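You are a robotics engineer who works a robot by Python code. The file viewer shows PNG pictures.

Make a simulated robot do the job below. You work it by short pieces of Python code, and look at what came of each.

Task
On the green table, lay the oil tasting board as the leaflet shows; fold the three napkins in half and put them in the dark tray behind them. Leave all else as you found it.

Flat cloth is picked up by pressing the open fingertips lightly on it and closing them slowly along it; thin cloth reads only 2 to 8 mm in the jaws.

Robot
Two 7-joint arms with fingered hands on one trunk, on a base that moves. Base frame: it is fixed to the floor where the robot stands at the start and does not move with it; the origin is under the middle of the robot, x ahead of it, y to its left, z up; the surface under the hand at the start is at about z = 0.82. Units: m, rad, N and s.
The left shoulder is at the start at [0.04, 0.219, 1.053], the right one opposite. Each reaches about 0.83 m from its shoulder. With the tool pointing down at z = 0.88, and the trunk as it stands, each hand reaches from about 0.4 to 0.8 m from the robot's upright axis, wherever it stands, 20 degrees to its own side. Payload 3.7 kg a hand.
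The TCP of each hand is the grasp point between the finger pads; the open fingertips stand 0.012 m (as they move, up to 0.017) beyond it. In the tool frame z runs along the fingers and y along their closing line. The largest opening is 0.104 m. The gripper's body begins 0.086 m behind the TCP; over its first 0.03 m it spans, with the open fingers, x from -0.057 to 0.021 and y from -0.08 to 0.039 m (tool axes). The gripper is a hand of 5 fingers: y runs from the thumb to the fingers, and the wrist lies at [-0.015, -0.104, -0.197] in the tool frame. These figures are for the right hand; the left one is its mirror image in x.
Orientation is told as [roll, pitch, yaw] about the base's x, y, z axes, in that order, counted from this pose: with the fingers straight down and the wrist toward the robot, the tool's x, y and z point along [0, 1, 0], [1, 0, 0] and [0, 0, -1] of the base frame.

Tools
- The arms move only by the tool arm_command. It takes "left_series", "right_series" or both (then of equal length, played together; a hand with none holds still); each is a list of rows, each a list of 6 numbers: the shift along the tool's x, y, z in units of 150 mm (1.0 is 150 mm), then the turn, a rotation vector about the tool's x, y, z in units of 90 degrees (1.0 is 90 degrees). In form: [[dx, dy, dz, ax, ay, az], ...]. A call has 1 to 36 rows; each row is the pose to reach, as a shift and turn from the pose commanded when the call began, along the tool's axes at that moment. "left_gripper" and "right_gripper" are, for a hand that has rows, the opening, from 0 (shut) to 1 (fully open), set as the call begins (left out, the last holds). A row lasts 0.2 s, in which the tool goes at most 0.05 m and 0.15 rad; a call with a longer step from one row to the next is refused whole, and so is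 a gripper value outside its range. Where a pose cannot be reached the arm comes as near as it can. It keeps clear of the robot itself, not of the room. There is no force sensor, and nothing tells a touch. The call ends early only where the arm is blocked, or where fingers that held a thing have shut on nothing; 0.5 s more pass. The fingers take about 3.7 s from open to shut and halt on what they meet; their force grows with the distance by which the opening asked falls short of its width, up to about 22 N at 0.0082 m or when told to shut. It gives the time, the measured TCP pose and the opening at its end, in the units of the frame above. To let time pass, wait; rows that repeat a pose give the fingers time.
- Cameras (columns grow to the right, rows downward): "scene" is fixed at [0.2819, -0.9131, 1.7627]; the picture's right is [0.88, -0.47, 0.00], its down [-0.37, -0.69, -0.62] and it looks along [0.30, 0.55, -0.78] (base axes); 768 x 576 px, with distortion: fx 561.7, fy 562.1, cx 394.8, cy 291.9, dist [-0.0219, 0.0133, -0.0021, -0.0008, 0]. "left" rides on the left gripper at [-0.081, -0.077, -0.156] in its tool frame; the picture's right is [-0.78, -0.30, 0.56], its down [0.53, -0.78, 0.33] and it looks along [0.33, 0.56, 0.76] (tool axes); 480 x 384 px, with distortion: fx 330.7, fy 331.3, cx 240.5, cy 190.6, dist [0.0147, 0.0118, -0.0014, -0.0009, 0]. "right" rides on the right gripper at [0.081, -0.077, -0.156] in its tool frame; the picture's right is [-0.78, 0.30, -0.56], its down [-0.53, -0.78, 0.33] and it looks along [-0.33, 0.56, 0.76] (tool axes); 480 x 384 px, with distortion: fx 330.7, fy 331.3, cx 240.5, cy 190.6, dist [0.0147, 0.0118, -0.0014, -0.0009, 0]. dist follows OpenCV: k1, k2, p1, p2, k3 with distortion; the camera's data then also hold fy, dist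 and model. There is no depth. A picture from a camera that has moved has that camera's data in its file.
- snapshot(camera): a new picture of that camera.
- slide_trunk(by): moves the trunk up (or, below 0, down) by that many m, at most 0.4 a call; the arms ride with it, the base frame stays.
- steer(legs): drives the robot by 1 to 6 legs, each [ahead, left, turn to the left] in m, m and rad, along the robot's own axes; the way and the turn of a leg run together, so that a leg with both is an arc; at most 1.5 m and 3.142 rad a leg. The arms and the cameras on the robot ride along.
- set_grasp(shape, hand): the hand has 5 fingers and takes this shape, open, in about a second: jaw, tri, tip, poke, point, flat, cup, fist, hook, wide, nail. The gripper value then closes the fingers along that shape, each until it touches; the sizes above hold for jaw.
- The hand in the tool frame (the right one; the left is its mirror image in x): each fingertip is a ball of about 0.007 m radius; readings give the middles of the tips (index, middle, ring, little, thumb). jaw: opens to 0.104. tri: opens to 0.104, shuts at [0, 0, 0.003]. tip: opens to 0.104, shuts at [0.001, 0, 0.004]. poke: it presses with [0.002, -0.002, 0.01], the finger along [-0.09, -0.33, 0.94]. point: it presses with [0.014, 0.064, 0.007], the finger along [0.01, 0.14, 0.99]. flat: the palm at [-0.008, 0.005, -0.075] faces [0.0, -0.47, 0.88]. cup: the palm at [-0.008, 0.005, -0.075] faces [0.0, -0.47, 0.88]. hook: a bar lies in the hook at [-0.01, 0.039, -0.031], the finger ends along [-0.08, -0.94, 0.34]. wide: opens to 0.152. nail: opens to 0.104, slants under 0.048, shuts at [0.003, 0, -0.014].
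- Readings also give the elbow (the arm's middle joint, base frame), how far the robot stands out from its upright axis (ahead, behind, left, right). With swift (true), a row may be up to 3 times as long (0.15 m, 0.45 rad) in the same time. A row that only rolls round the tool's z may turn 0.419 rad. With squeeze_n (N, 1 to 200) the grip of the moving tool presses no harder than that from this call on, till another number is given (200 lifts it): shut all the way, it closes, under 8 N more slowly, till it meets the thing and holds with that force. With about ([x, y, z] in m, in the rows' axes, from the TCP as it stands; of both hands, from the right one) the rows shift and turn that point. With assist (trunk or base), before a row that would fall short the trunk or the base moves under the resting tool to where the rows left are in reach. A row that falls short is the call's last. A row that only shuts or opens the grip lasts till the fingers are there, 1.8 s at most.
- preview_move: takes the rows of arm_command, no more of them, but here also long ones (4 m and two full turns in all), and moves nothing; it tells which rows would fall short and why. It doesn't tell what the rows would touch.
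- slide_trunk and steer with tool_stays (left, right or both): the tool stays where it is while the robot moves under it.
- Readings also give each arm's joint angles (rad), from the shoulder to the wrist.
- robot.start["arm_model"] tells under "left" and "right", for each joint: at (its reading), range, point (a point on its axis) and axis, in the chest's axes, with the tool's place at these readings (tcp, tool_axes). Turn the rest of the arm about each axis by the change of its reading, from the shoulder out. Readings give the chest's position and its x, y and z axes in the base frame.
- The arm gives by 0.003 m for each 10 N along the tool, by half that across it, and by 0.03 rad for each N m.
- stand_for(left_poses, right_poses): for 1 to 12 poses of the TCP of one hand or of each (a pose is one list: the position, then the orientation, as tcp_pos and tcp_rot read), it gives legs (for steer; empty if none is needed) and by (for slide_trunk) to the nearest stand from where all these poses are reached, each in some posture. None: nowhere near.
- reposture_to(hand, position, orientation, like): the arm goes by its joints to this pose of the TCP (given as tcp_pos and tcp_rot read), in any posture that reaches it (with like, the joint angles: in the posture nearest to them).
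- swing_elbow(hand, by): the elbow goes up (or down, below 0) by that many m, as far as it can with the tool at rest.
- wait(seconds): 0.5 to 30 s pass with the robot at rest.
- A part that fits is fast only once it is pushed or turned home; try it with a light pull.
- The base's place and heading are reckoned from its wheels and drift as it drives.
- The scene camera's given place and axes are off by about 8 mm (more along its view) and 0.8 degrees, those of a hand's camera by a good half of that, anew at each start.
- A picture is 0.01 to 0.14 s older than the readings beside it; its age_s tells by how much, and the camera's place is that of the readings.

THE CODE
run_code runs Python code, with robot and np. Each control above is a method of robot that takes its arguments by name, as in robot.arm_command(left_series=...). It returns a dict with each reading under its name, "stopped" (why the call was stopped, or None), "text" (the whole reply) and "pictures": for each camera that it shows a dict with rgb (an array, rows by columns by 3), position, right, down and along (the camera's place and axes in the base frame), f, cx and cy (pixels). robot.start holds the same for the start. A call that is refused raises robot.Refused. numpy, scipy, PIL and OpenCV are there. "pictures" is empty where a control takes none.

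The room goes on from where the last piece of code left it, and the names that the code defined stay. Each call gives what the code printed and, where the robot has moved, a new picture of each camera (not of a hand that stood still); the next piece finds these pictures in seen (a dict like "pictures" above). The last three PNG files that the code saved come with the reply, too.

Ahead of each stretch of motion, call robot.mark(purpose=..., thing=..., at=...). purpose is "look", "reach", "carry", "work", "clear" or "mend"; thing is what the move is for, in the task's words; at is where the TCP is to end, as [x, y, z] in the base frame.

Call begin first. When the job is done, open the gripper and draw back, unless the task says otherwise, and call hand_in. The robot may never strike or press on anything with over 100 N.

Request:
begin()

```text
The code runs in /workdir/runs/start0.
time_s: 0.0
left_tcp_pos: [0.5522, 0.1257, 1.0143]
left_tcp_rot: [0.001, 0.007, -0.006]
left_gripper_width: 0.1037
left_shape: jaw
left_fingertips: [[-0.0061, 0.0577, 0.0035], [0.0113, 0.058, 0.0043], [0.0282, 0.0597, -0.0002], [0.0435, 0.0565, -0.019], [0.0005, -0.0589, 0.0016]]
left_joint angles: [1.398, 0.396, -0.757, 1.649, 0.81, -1.934, 0.784]
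left_elbow: [0.336, 0.3288, 1.0159]
right_tcp_pos: [0.4736, -0.2689, 1.0735]
right_tcp_rot: [0.002, 0.005, -0.003]
right_gripper_width: 0.1037
right_shape: jaw
right_fingertips: [[0.0067, 0.0572, 0.0024], [-0.0115, 0.0592, 0.0037], [-0.0274, 0.0587, 0.0001], [-0.0423, 0.0569, -0.0194], [-0.0002, -0.0596, 0.0017]]
right_joint angles: [1.854, 1.005, -1.173, 1.852, -1.731, 1.709, -2.34]
right_elbow: [0.2159, -0.477, 1.113]
trunk travel left (down, up): [-0.291, 0.181]
robot x, y, heading: [-0.0013, -0.0001, -0.002]
stands out: [0.63, 0.4, 0.41, 0.55]
chest position: [0.0021, -0.0009, 1.053]
chest axes: [[1.0, 0.0, -0.002], [0.0, 1.0, 0.0008], [0.002, -0.0008, 1.0]]
at 0 s; pictures: scene, right, left
```

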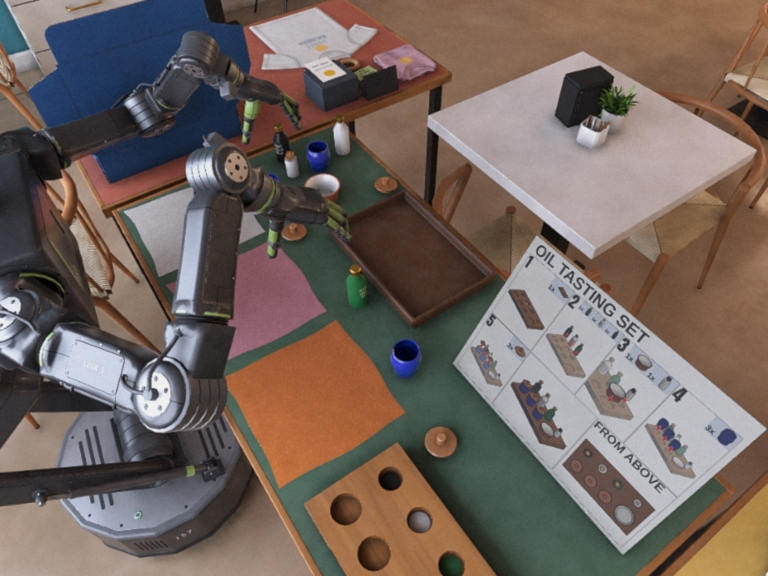

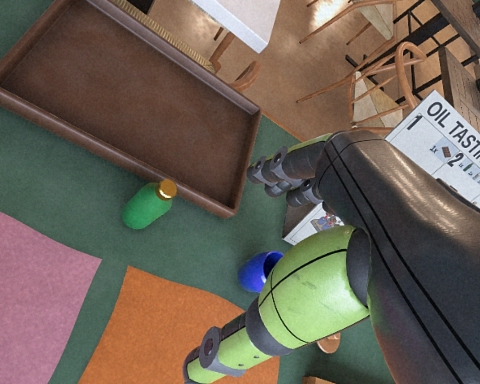

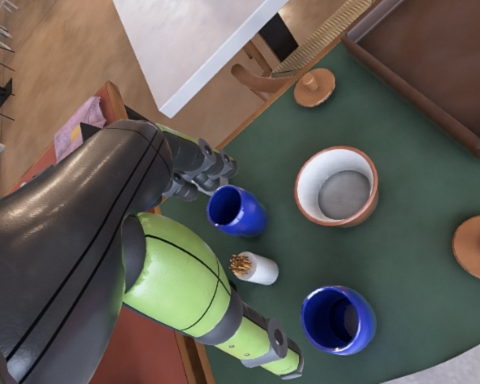

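```python
from PIL import Image
import cv2, json
print(robot.start.keys())
for k,v in robot.start['pictures'].items():
    print(k,{a:(b if a!='rgb' else b.shape) for a,b in v.items()})
print(robot.start['arm_model'])
sc=robot.start['pictures']['scene']['rgb']
def crop(img,x0,y0,x1,y1,s,name):
    im=Image.fromarray(img[y0:y1,x0:x1]).resize((int((x1-x0)*s),int((y1-y0)*s)),Image.LANCZOS)
    im.save(name)
crop(sc,440,220,768,570,3.5,'a.png')
crop(sc,220,90,520,340,4,'b.png')
crop(sc,200,300,520,576,3.5,'c.png')
```

```text
dict_keys(['stopped', 'text', 'time_s', 'left_tcp_pos', 'left_tcp_rot', 'left_gripper_width', 'left_shape', 'left_fingertips', 'left_joint angles', 'left_elbow', 'right_tcp_pos', 'right_tcp_rot', 'right_gripper_width', 'right_shape', 'right_fingertips', 'right_joint angles', 'right_elbow', 'trunk travel left (down, up)', 'robot x, y, heading', 'stands out', 'chest position', 'chest axes', 'pictures', 'arm_model'])
scene {'position': array([ 0.2819, -0.9131,  1.7627]), 'right': array([ 0.8807, -0.4737,  0.    ]), 'down': array([-0.3704, -0.6887, -0.6233]), 'along': array([ 0.2952,  0.5489, -0.782 ]), 'f': 561.7, 'cx': 394.8, 'cy': 291.9, 'fy': 562.1, 'dist': array([-0.0219,  0.0133, -0.0021, -0.0008,  0.    ]), 'model': 'radial', 'age_s': 0.09, 'rgb': (576, 768, 3)}
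right {'position': array([ 0.3979, -0.188 ,  1.2294]), 'right': array([ 0.2953, -0.7791,  0.553 ]), 'down': array([-0.7821, -0.5296, -0.3284]), 'along': array([ 0.5487, -0.3354, -0.7658]), 'f': 330.7, 'cx': 240.5, 'cy': 190.6, 'fy': 331.3, 'dist': array([ 0.0147,  0.0118, -0.0014, -0.0009,  0.    ]), 'model': 'radial', 'age_s': 0.032, 'rgb': (384, 480, 3)}
left {'position': array([0.4765, 0.0433, 1.1708]), 'right': array([-0.3063, -0.7734, -0.5551]), 'down': array([-0.7759,  0.5407, -0.3252]), 'along': array([ 0.5516,  0.3311, -0.7656]), 'f': 330.7, 'cx': 240.5, 'cy': 190.6, 'fy': 331.3, 'dist': array([ 0.0147,  0.0118, -0.0014, -0.0009,  0.    ]), 'model': 'radial', 'age_s': 0.025, 'rgb': (384, 480, 3)}
{'left': {'at': [1.39731, 0.39671, -0.7566, 1.64899, 0.81053, -1.93435, 0.78383], 'range': [[-1.15192, 2.96706], [-0.40143, 2.56563], [-2.56563, 2.56563], [0.03491, 2.51327], [-2.86234, 2.86234], [-2.00713, 2.00713], [-3.00197, 3.00197]], 'point': [[0.0379, 0.1515, 0.0005], [0.0379, 0.22, 0.0005], [0.1244, 0.2568, -0.0145], [0.3339, 0.3299, -0.0361], [0.382, 0.2747, 0.0257], [0.4444, 0.1431, 0.1615], [0.4774, 0.1429, 0.1175]], 'axis': [[0.0, -1.0, 0.0008], [0.1707, 0.0008, 0.9853], [-0.9088, -0.3862, 0.1577], [0.1597, -0.6713, -0.7238], [-0.3133, 0.6608, -0.682], [-0.5684, -0.7058, -0.4228], [-0.5996, 0.0035, 0.8003]], 'slides': [False, False, False, False, False, False, False], 'tcp': [0.5482, 0.1275, -0.0361], 'tool_axes': [[0.0047, 1.0, -0.0008], [1.0, -0.0047, -0.0027], [-0.0027, -0.0007, -1.0]]}, 'right': {'at': [1.85406, 1.00479, -1.17286, 1.85179, -1.73049, 1.70955, -2.34014], 'range': [[-1.15192, 2.96706], [-0.40143, 2.56563], [-2.56563, 2.56563], [0.03491, 2.51327], [-2.86234, 2.86234], [-2.00713, 2.00713], [-3.00197, 3.00197]], 'point': [[0.0379, -0.1497, 0.0008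], [0.0379, -0.2182, 0.0008], [0.0869, -0.2986, 0.0153], [0.2139, -0.476, 0.0607], [0.2714, -0.423, 0.1161], [0.365, -0.2818, 0.2207], [0.398, -0.2819, 0.1767]], 'axis': [[0.0, -1.0, 0.0008], [0.2813, -0.0008, -0.9596], [0.5147, -0.8439, 0.1516], [-0.5732, -0.2072, 0.7928], [0.47, 0.7095, 0.5251], [-0.5716, 0.698, -0.4315], [0.6012, -0.0016, -0.7991]], 'slides': [False, False, False, False, False, False, False], 'tcp': [0.4693, -0.267, 0.0234], 'tool_axes': [[0.0036, 1.0, 0.0006], [1.0, -0.0036, -0.0007], [-0.0007, 0.0006, -1.0]]}}
at 0 s; pictures: a.png, b.png, c.png
```

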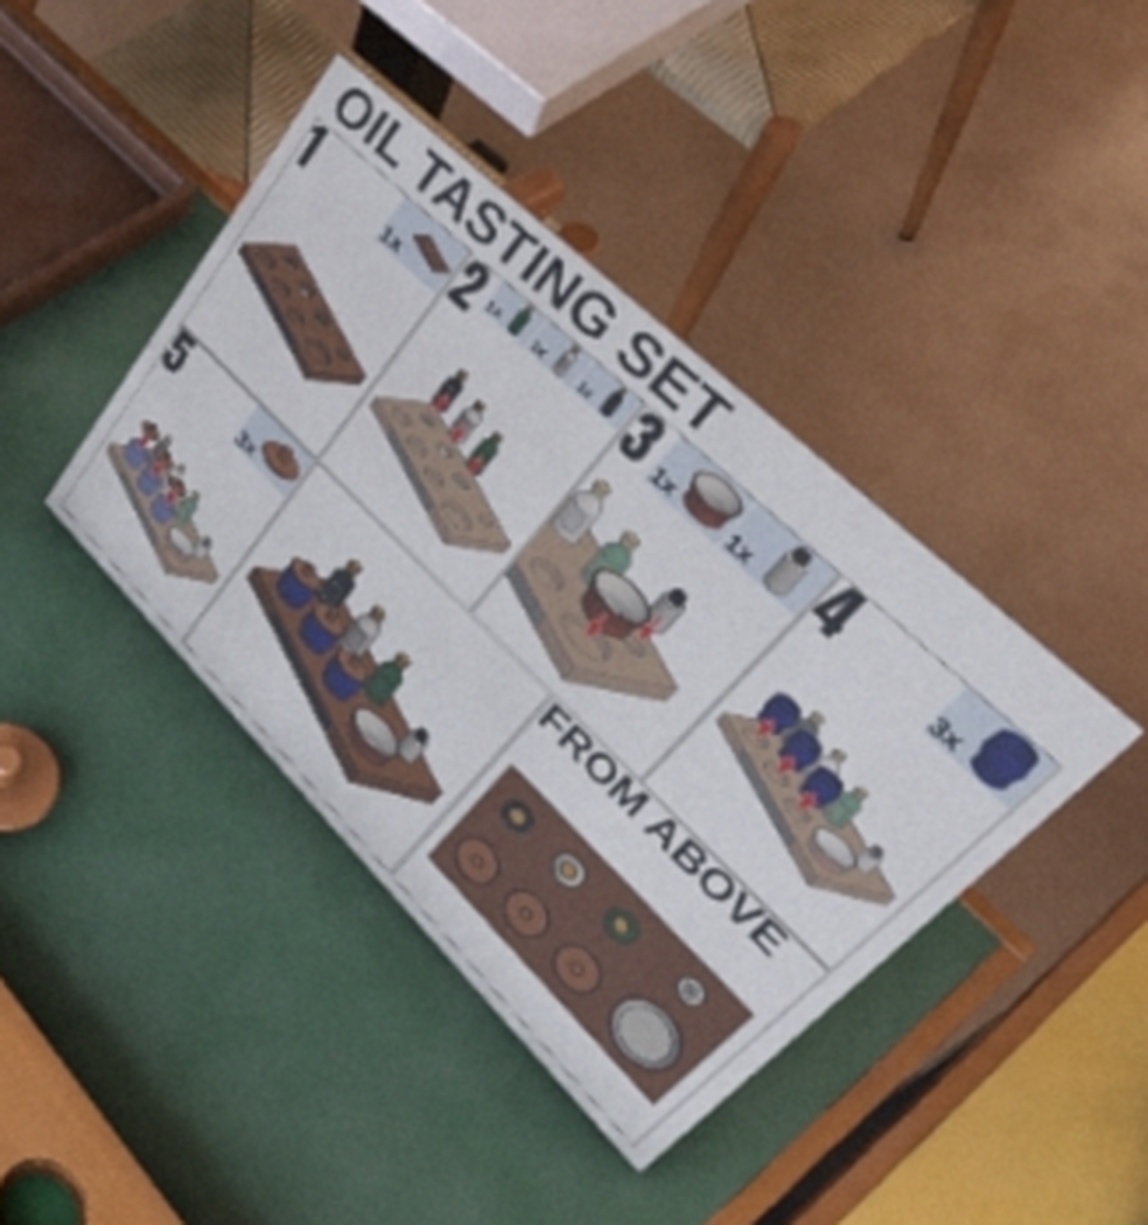

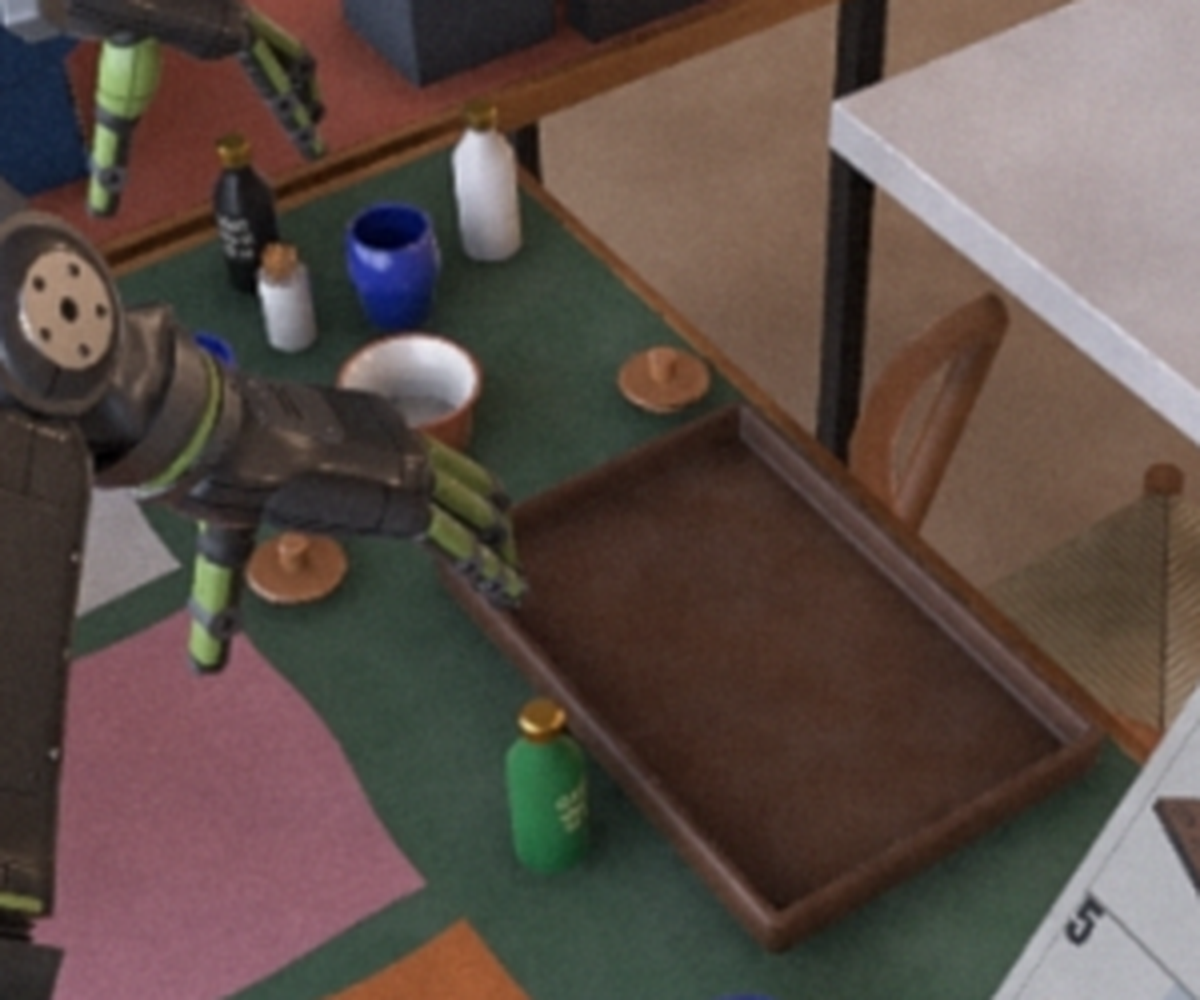

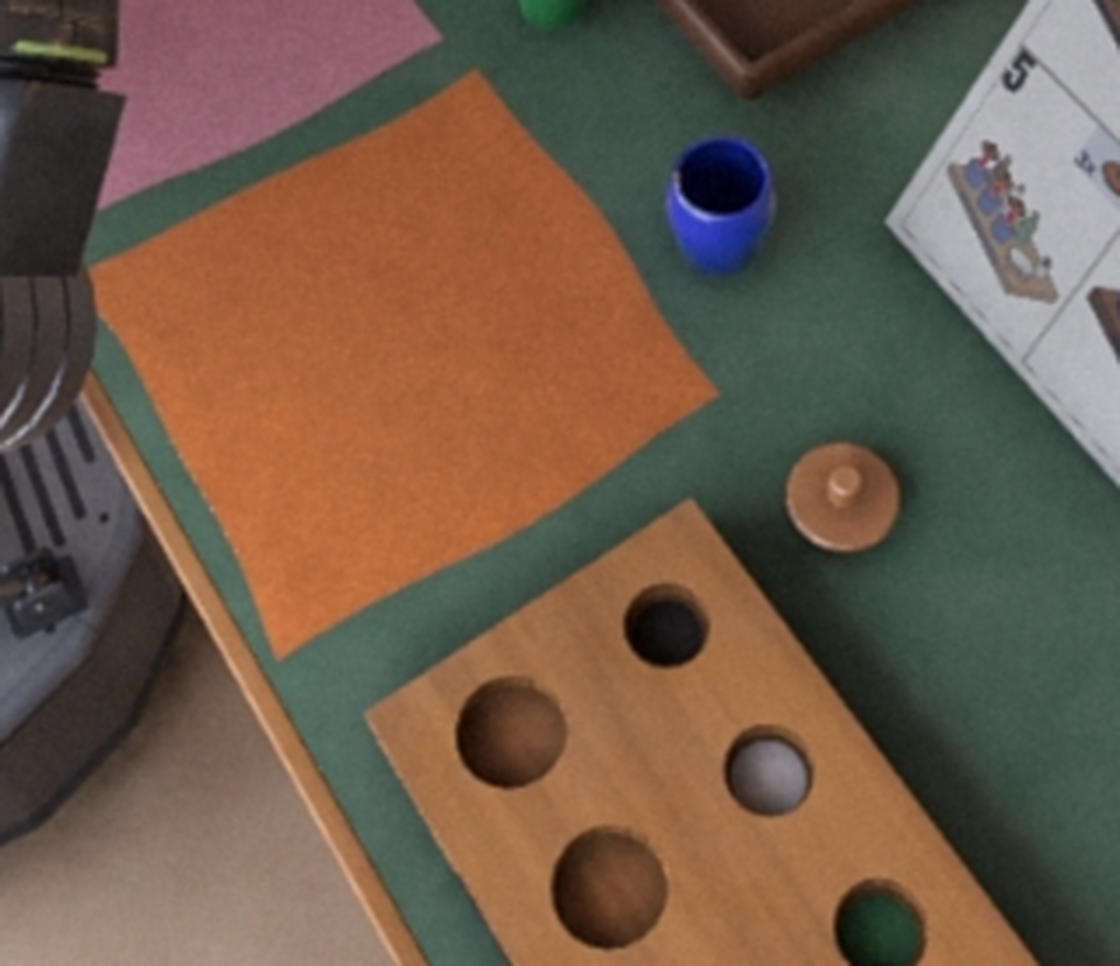

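```python
from scipy.spatial.transform import Rotation as Rot
def K(c): return np.array([[c['f'],0,c['cx']],[0,c.get('fy',c['f']),c['cy']],[0,0,1.]])
def RC(c):
    M=np.array([c['right'],c['down'],c['along']],float)
    u,s,vt=np.linalg.svd(M); return u@vt
def ray(c,u,v):
    p=cv2.undistortPoints(np.array([[[u,v]]],float),K(c),np.array(c['dist'],float))[0,0]
    d=RC(c).T@np.array([p[0],p[1],1.]); return np.array(c['position'],float),d/np.linalg.norm(d)
def atz(c,u,v,z):
    o,d=ray(c,u,v); return o+d*(z-o[2])/d[2]
def proj(c,P):
    P=np.atleast_2d(np.array(P,float)); Q=(P-np.array(c['position']))@RC(c).T
    x=Q[:,0]/Q[:,2]; y=Q[:,1]/Q[:,2]; k1,k2,p1,p2,k3=c['dist']; r2=x*x+y*y
    f=1+k1*r2+k2*r2*r2+k3*r2**3
    xd=x*f+2*p1*x*y+p2*(r2+2*x*x); yd=y*f+p1*(r2+2*y*y)+2*p2*x*y
    out=np.stack([c['f']*xd+c['cx'],c.get('fy',c['f'])*yd+c['cy']],1)
    out[Q[:,2]<=0]=-1e4
    return out
def tri(*obs):
    A=np.zeros((3,3));b=np.zeros(3)
    rs=[ray(c,u,v) for c,u,v in obs]
    for o,d in rs:
        M=np.eye(3)-np.outer(d,d);A+=M;b+=M@o
    p=np.linalg.solve(A,b)
    return p,[round(float(np.linalg.norm(np.cross(p-o,d))),4) for o,d in rs]
def top(c,z,x0,x1,y0,y1,res,name=None,grid=0.05):
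    xs=np.arange(x1,x0,-res); ys=np.arange(y1,y0,-res)
    X,Y=np.meshgrid(xs,ys,indexing='ij')
    uv=proj(c,np.stack([X.ravel(),Y.ravel(),np.full(X.size,z)],1)).astype(np.float32)
    im=cv2.remap(c['rgb'],uv[:,0].reshape(X.shape),uv[:,1].reshape(X.shape),cv2.INTER_CUBIC)
    im=np.ascontiguousarray(im)
    if grid:
        ov=im.copy()
        for x in np.arange(np.ceil(x0/grid)*grid,x1,grid):
            r=int(round((x1-x)/res)); cv2.line(ov,(0,r),(im.shape[1],r),(255,255,0),1); cv2.putText(im,'%.2f'%x,(2,r-2),0,0.4,(255,255,0),1);cv2.putText(ov,'%.2f'%x,(2,r-2),0,0.4,(255,255,0),1)
        for y in np.arange(np.ceil(y0/grid)*grid,y1,grid):
            q=int(round((y1-y)/res)); cv2.line(ov,(q,0),(q,im.shape[0]),(255,255,0),1); cv2.putText(im,'%.2f'%y,(q+2,12),0,0.4,(255,255,0),1);cv2.putText(ov,'%.2f'%y,(q+2,12),0,0.4,(255,255,0),1)
        im=cv2.addWeighted(im,0.7,ov,0.3,0)
    if name: Image.fromarray(im).save(name)
    return im
P0=robot.start['pictures']; S0=P0['scene']
# average several scene snapshots for low noise
ims=[robot.snapshot(camera='scene')['pictures']['scene']['rgb'].astype(float) for i in range(8)]
S0=dict(S0); S0['rgb']=np.mean(ims,0).round().astype(np.uint8)
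top(S0,0.82,0.2,1.0,-1.1,0.55,0.0011,'a.png',0.1)
src=np.float32([[537,235],[767,429],[623,554],[453,363]])
Hm=cv2.getPerspectiveTransform(src,np.float32([[0,0],[1400,0],[1400,950],[0,950]]))
Image.fromarray(cv2.warpPerspective(S0['rgb'],Hm,(1400,950),flags=cv2.INTER_LANCZOS4)).save('b.png')
```

```text
at 0 s; pictures: a.png, b.png
```

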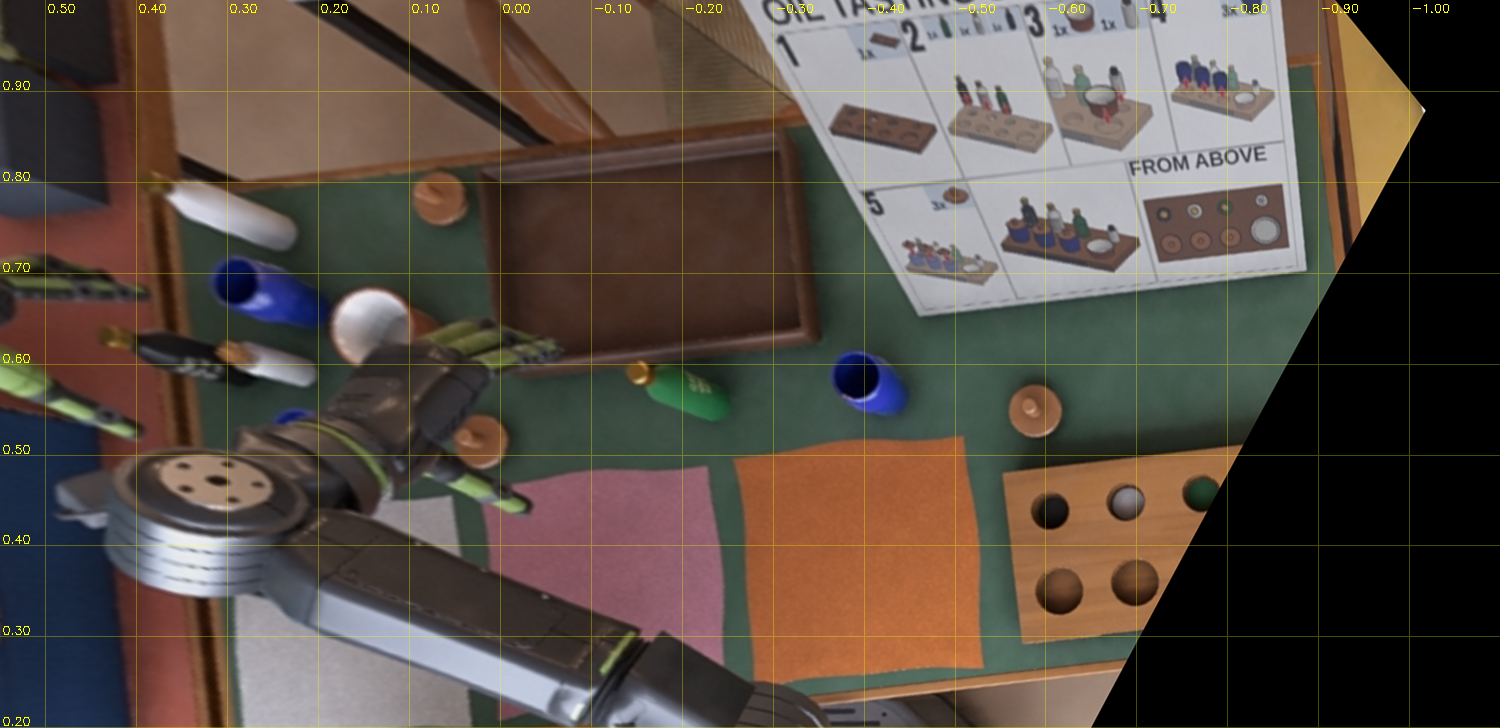

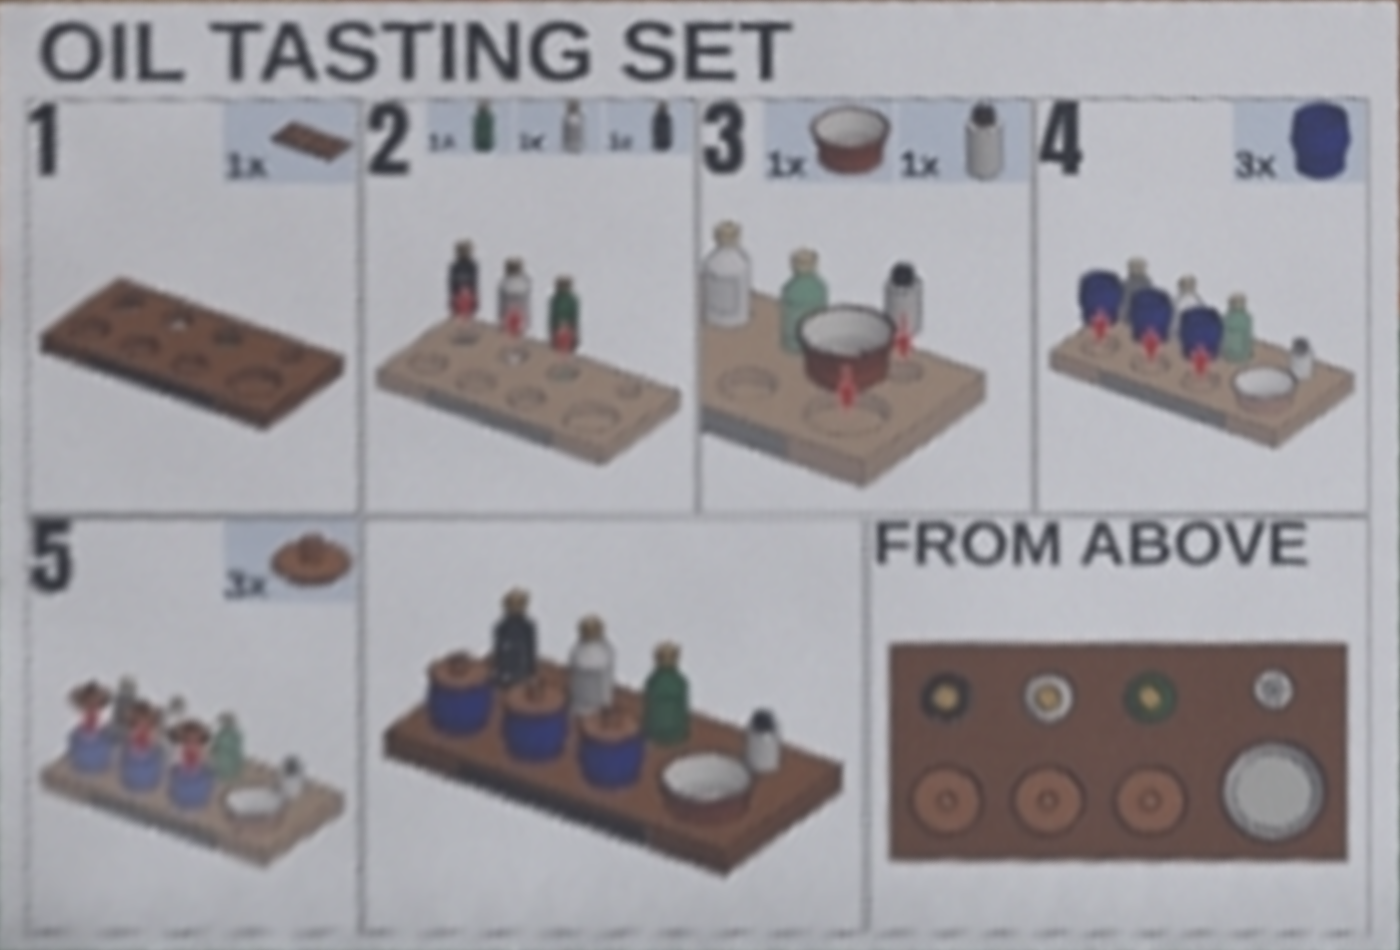

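```python
crop(S0['rgb'],0,100,330,576,2.8,'a.png')
def avgshot(cam,n=6):
    ps=[robot.snapshot(camera=cam)['pictures'][cam] for i in range(n)]
    c=dict(ps[-1]); c['rgb']=np.mean([p['rgb'].astype(float) for p in ps],0).round().astype(np.uint8); return c
L0=avgshot('left');R0=avgshot('right')
crop(L0['rgb'],0,0,480,384,3,'b.png')
crop(R0['rgb'],0,0,480,384,3,'c.png')
import inspect
print([m for m in dir(robot) if not m.startswith('_')])
```

```text
['Refused', 'start']
at 0 s; pictures: a.png, b.png, c.png
```

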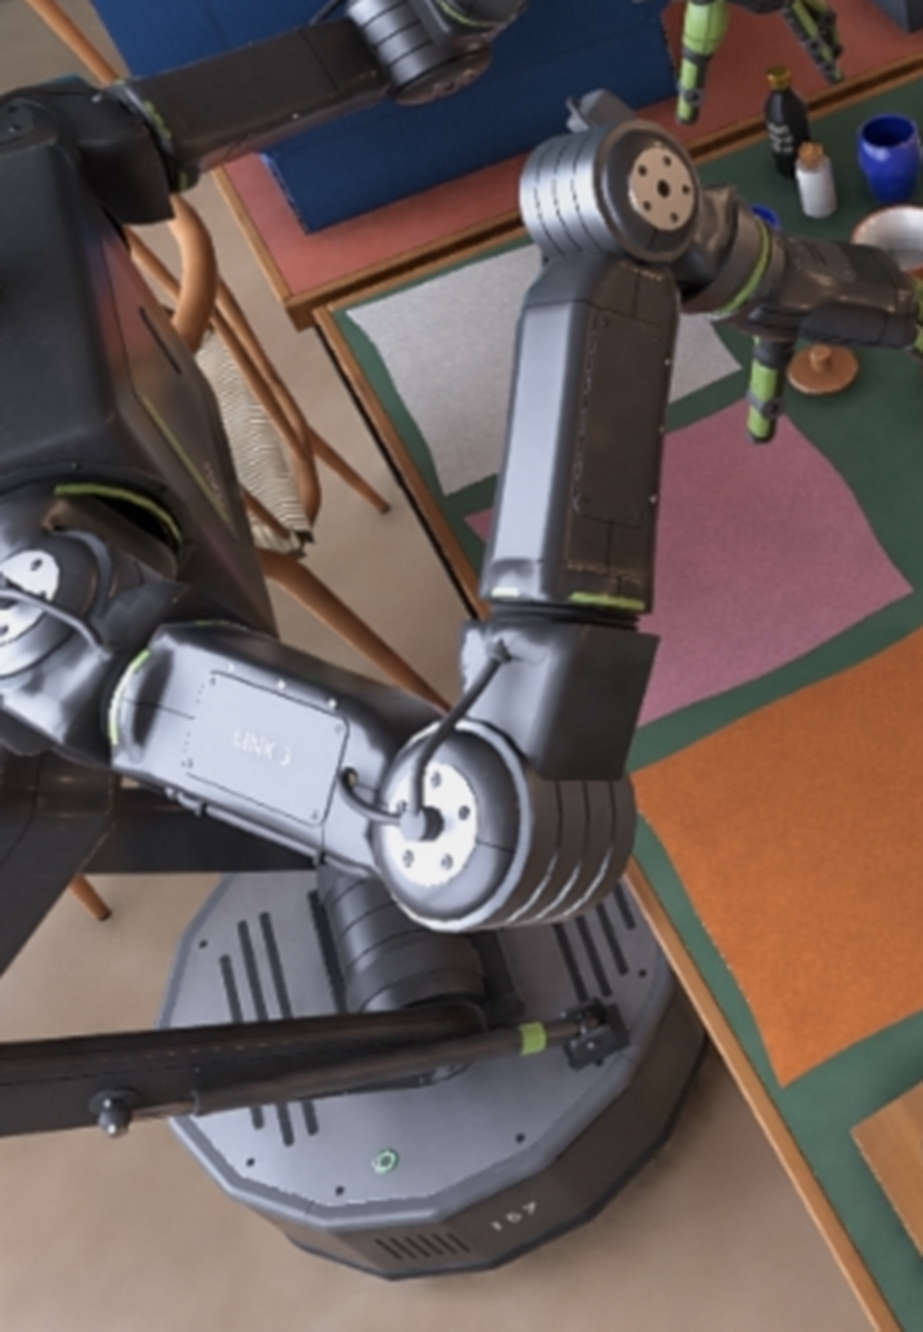

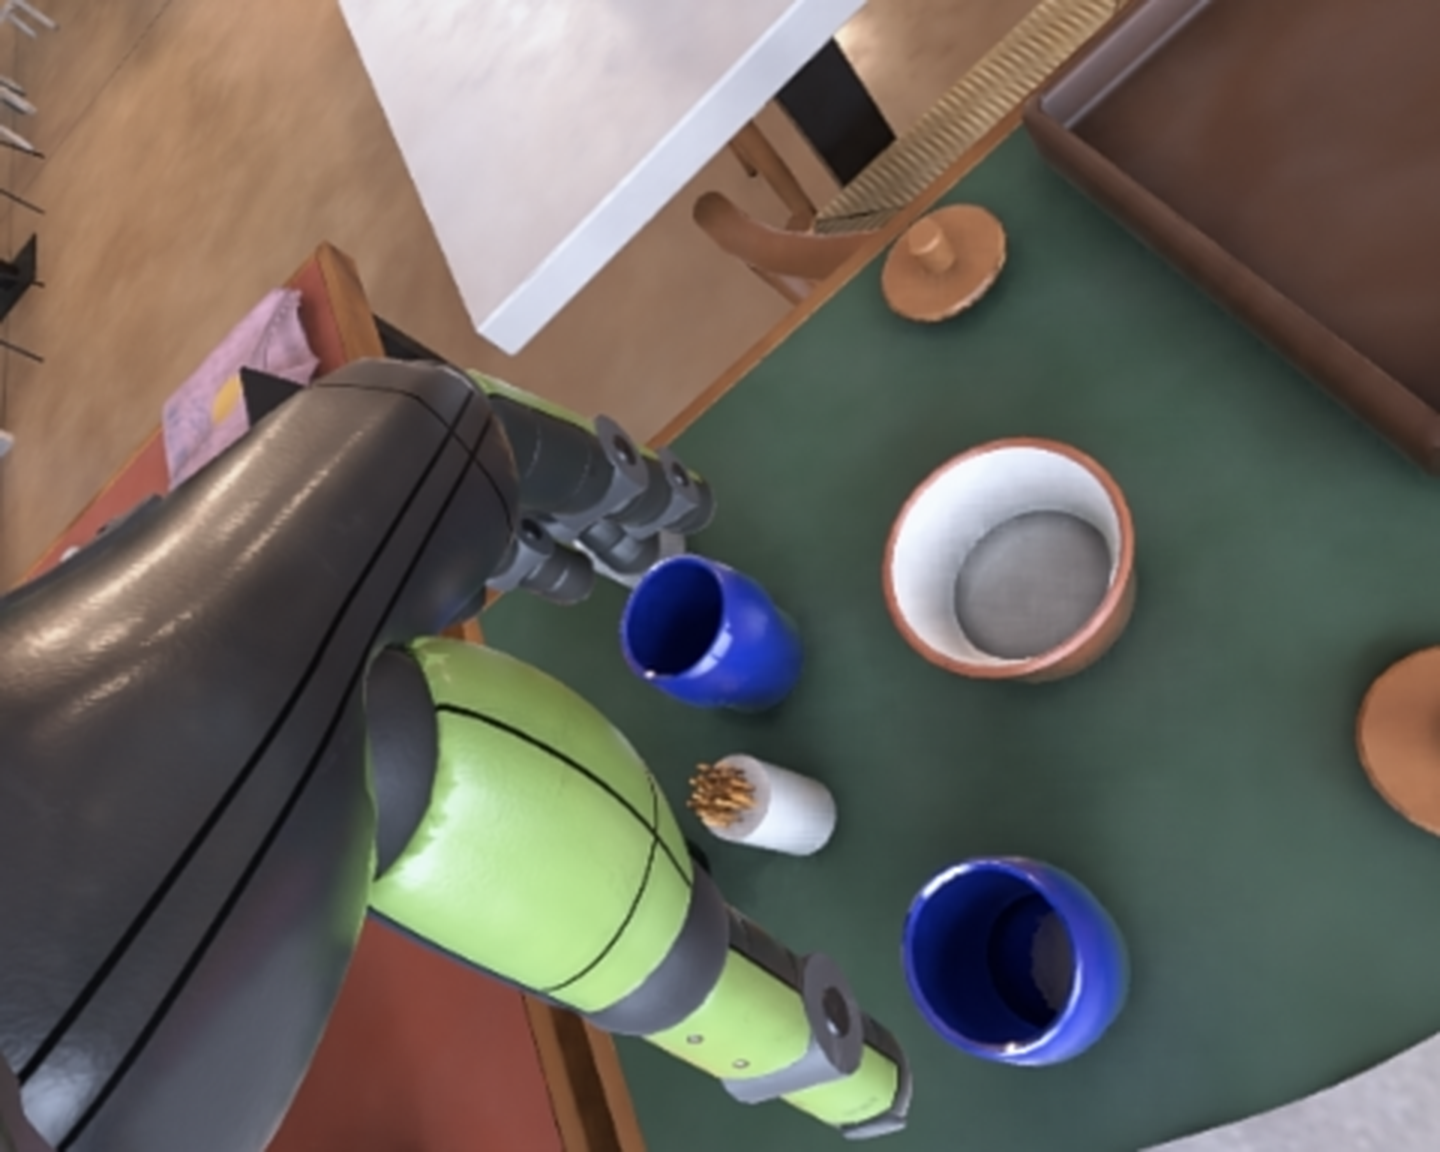

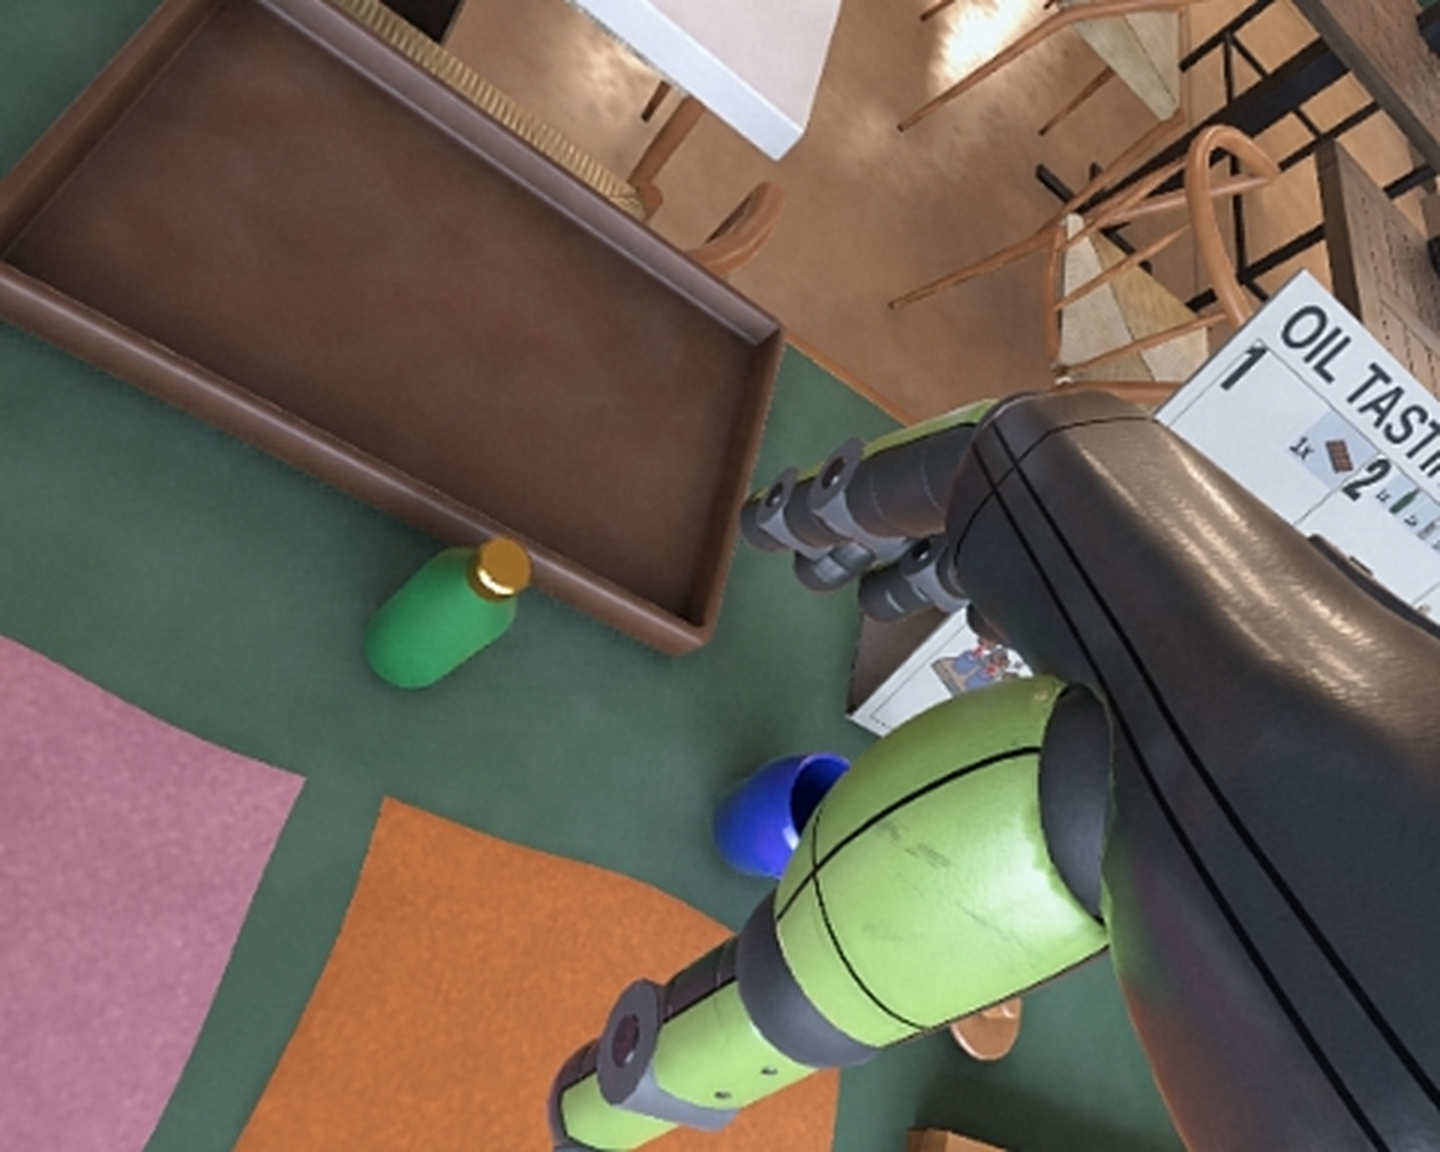

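```python
def cp(X,Y,x0,y0,s): return (x0+X/s-0.5,y0+Y/s-0.5)
sb=lambda X,Y:(S0,)+cp(X,Y,220,90,4)
scc=lambda X,Y:(S0,)+cp(X,Y,200,300,3.5)
l3=lambda X,Y:(L0,)+cp(X,Y,0,0,3)
r3=lambda X,Y:(R0,)+cp(X,Y,0,0,3)
np.set_printoptions(precision=4,suppress=True,linewidth=160)
print('pink corner',tri(sb(426,884),r3(306,778)))
print('orange corner',tri(sb(464,918),r3(385,796)))
print('green cap',tri(sb(542,716),r3(504,564)))
print('leaflet BL',tri(scc(887,222),r3(848,716)))
print('leaflet TL',tri((S0,)+cp(338,54,440,220,3.5),r3(1304,268)))
print('board corner',tri(scc(692,498),r3(910,1130)))
print('lid1 knob',tri(sb(663,358),l3(924,236)))
print('cupA rim',tri(sb(391,228),l3(673,616)))
print('bowl rim',tri(sb(410,385),l3(1008,558)))
print('picks',tri(sb(280,255),l3(715,793)))
print('white table corner',tri(sb(834,102),l3(477,328)))
print('tray corner FL inner',tri(sb(740,406),l3(1040,100)))
print('tray corner FR inner',tri(sb(1095,735),r3(780,328)))
```

```text
pink corner (array([ 0.4914, -0.2325,  0.8291]), [0.0057, 0.0057])
orange corner (array([ 0.4991, -0.2617,  0.8293]), [0.0052, 0.0052])
green cap (array([ 0.5576, -0.2414,  0.9342]), [0.0036, 0.0036])
leaflet BL (array([ 0.6527, -0.4639,  0.8268]), [0.0015, 0.0015])
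leaflet TL (array([ 0.7986, -0.4477,  1.0883]), [0.0033, 0.0033])
board corner (array([ 0.478 , -0.5563,  0.8291]), [0.0006, 0.0006])
lid1 knob (array([0.7696, 0.0391, 0.8665]), [0.0037, 0.0037])
cupA rim (array([0.6546, 0.1756, 0.9132]), [0.0041, 0.0041])
bowl rim (array([0.6211, 0.0743, 0.8796]), [0.0053, 0.0053])
picks (array([0.5872, 0.1812, 0.9149]), [0.0062, 0.0062])
white table corner (array([1.0575, 0.32  , 0.7823]), [0.001, 0.001])
tray corner FL inner (array([ 0.7887, -0.0226,  0.8671]), [0.0029, 0.0029])
tray corner FR inner (array([ 0.8323, -0.331 ,  0.8555]), [0.0002, 0.0002])
at 0 s; pictures: none, as the robot has not moved
```

```python
def zoom(c,x0,y0,x1,y1,s,name=None,pts=None,step=10,lines=None,gamma=1.0):
    img=c['rgb'] if isinstance(c,dict) else c
    x0=max(0,int(x0));y0=max(0,int(y0));x1=min(img.shape[1],int(x1));y1=min(img.shape[0],int(y1))
    im=np.array(Image.fromarray(img[y0:y1,x0:x1]).resize((int((x1-x0)*s),int((y1-y0)*s)),Image.BICUBIC))
    if gamma!=1: im=(255*(im/255.)**gamma).astype(np.uint8)
    f=lambda p:(int(round((p[0]-x0+0.5)*s*16)),int(round((p[1]-y0+0.5)*s*16)))
    if step:
        for u in range((x0//step+1)*step,x1,step):
            X=int((u-x0+0.5)*s); cv2.line(im,(X,0),(X,6),(255,255,0),1); cv2.putText(im,str(u),(X-10,18),0,0.35,(255,255,0),1)
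        for v in range((y0//step+1)*step,y1,step):
            Y=int((v-y0+0.5)*s); cv2.line(im,(0,Y),(6,Y),(255,255,0),1); cv2.putText(im,str(v),(8,Y+4),0,0.35,(255,255,0),1)
    if pts is not None:
        for p in pts:
            if abs(p[0])<5000: cv2.circle(im,f(p),2*16,(255,0,0),-1,cv2.LINE_AA,4)
    if lines is not None:
        for ln in lines:
            q=np.array([f(p) for p in ln if abs(p[0])<5000 and abs(p[1])<5000],np.int32)
            if len(q)>1: cv2.polylines(im,[q],False,(255,255,0),1,cv2.LINE_AA,4)
    if name: Image.fromarray(im).save(name)
    return im
zoom(S0,0,0,320,230,4,'a.png',step=20,gamma=0.7)
top(S0,0.0,-0.6,0.6,-1.0,1.2,0.002,'b.png',0.2)
for uv in [(108,182),(240,133),(111,211),(355,140)]: print(uv,atz(S0,*uv,0.82))
```

```text
(108, 182) [0.1627 0.4098 0.82  ]
(240, 133) [0.5263 0.4476 0.82  ]
(111, 211) [0.1486 0.2962 0.82  ]
(355, 140) [0.7934 0.2676 0.82  ]
at 0 s; pictures: a.png, b.png
```

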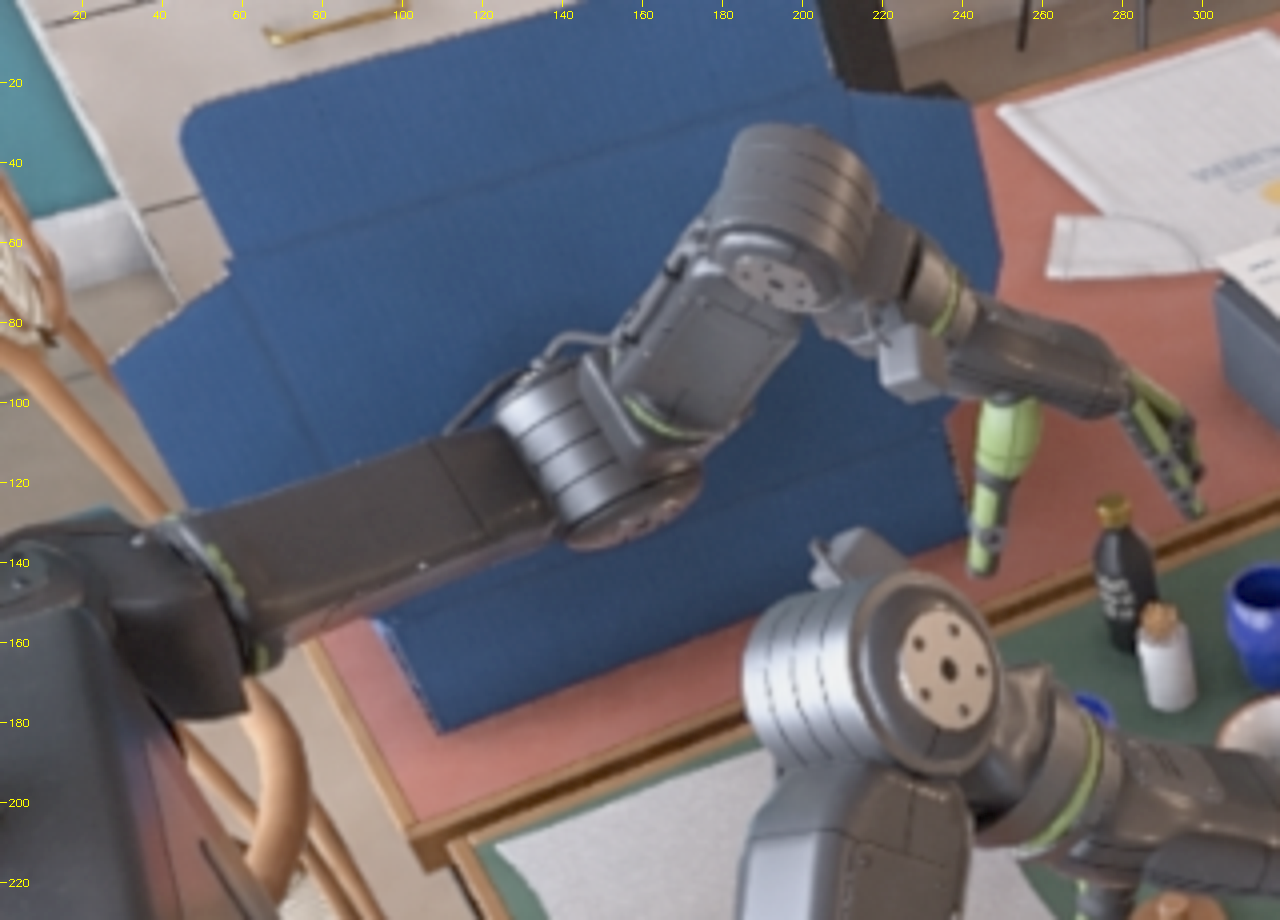

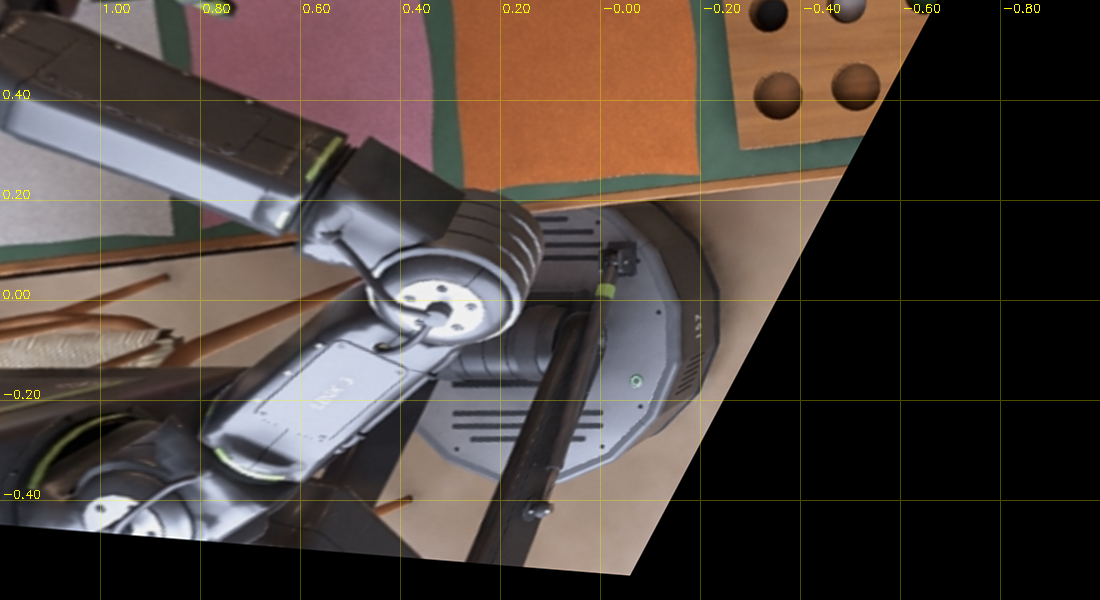

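```python
RT0=np.array([[0,1,0],[1,0,0],[0,0,-1.]]).T   # columns: tool axes
def Rm(rpy): return Rot.from_euler('xyz',rpy).as_matrix()@RT0
def rpy_of(R): return Rot.from_matrix(R@RT0.T).as_euler('xyz')
st=robot.start
def tips(st,h): return np.array(st[h+'_tcp_pos'])+np.array(st[h+'_fingertips'])@Rm(st[h+'_tcp_rot']).T
def ball(c,P,r,n=24):
    d=np.array(P)-c['position']; d/=np.linalg.norm(d); a=np.cross(d,[0.3,0.5,0.8]);a/=np.linalg.norm(a);b=np.cross(d,a)
    t=np.linspace(0,2*np.pi,n); return proj(c,np.array(P)+r*(np.outer(np.cos(t),a)+np.outer(np.sin(t),b)))
a=zoom(L0,160,120,340,384,3.5,lines=[ball(L0,p,0.007) for p in tips(st,'left')],step=20,gamma=0.7)
b=zoom(R0,160,120,340,384,3.5,lines=[ball(R0,p,0.007) for p in tips(st,'right')],step=20,gamma=0.7)
Image.fromarray(np.hstack([a,b])).save('a.png')
zoom(S0,220,80,380,280,6,'b.png',lines=[ball(S0,p,0.007) for h in('left','right') for p in tips(st,h)],gamma=0.7)
for z in [1.0,1.05,1.1,1.15,1.2]:
    p,q=atz(S0,57,64,z),atz(S0,210,22,z); print(z,p,q,np.linalg.norm(p-q))
for z in [1.15,1.2,1.25,1.3]: print(z,atz(S0,46,28,z))
r=robot.preview_move(left_series=[[0.6,1.2,0.5,0,0,0]])
print(r)
print(robot.stand_for(left_poses=[[0.74,0.21,0.91,0,0,0]],right_poses=[[0.6,0.26,0.91,0,0,0.6]]))
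```

```text
1.0 [0.1575 0.6955 1.    ] [0.5713 0.7264 1.    ] 0.4149657139621928
1.05 [0.1656 0.59   1.05  ] [0.5523 0.6189 1.05  ] 0.38776198287774327
1.1 [0.1738 0.4846 1.1   ] [0.5333 0.5115 1.1   ] 0.3605582517932937
1.15 [0.1819 0.3791 1.15  ] [0.5144 0.404  1.15  ] 0.33335452070884436
1.2 [0.1901 0.2737 1.2   ] [0.4954 0.2965 1.2   ] 0.30615078962439485
1.15 [0.1818 0.5524 1.15  ]
1.2 [0.19   0.4329 1.2   ]
1.25 [0.1981 0.3133 1.25  ]
1.3 [0.2063 0.1937 1.3   ]
{'stopped': None, 'text': 'every row is in reach\nleft fingertips at the last pose, as now bent (base frame): [[0.789, 0.209, 0.936], [0.79, 0.226, 0.935], [0.791, 0.243, 0.939], [0.788, 0.258, 0.958], [0.672, 0.216, 0.938]]', 'every row is in reach': '', 'left fingertips at the last pose, as now bent (base frame)': [[0.789, 0.209, 0.936], [0.79, 0.226, 0.935], [0.791, 0.243, 0.939], [0.788, 0.258, 0.958], [0.672, 0.216, 0.938]], 'pictures': {}}
{'stopped': None, 'text': 'legs: [[0.225, -0.075, 0.0], [0.0, 0.0, 0.262]]\nby: 0.1', 'legs': [[0.225, -0.075, 0.0], [0.0, 0.0, 0.262]], 'by': 0.1, 'pictures': {}}
at 0 s; pictures: scene, a.png, b.png
```

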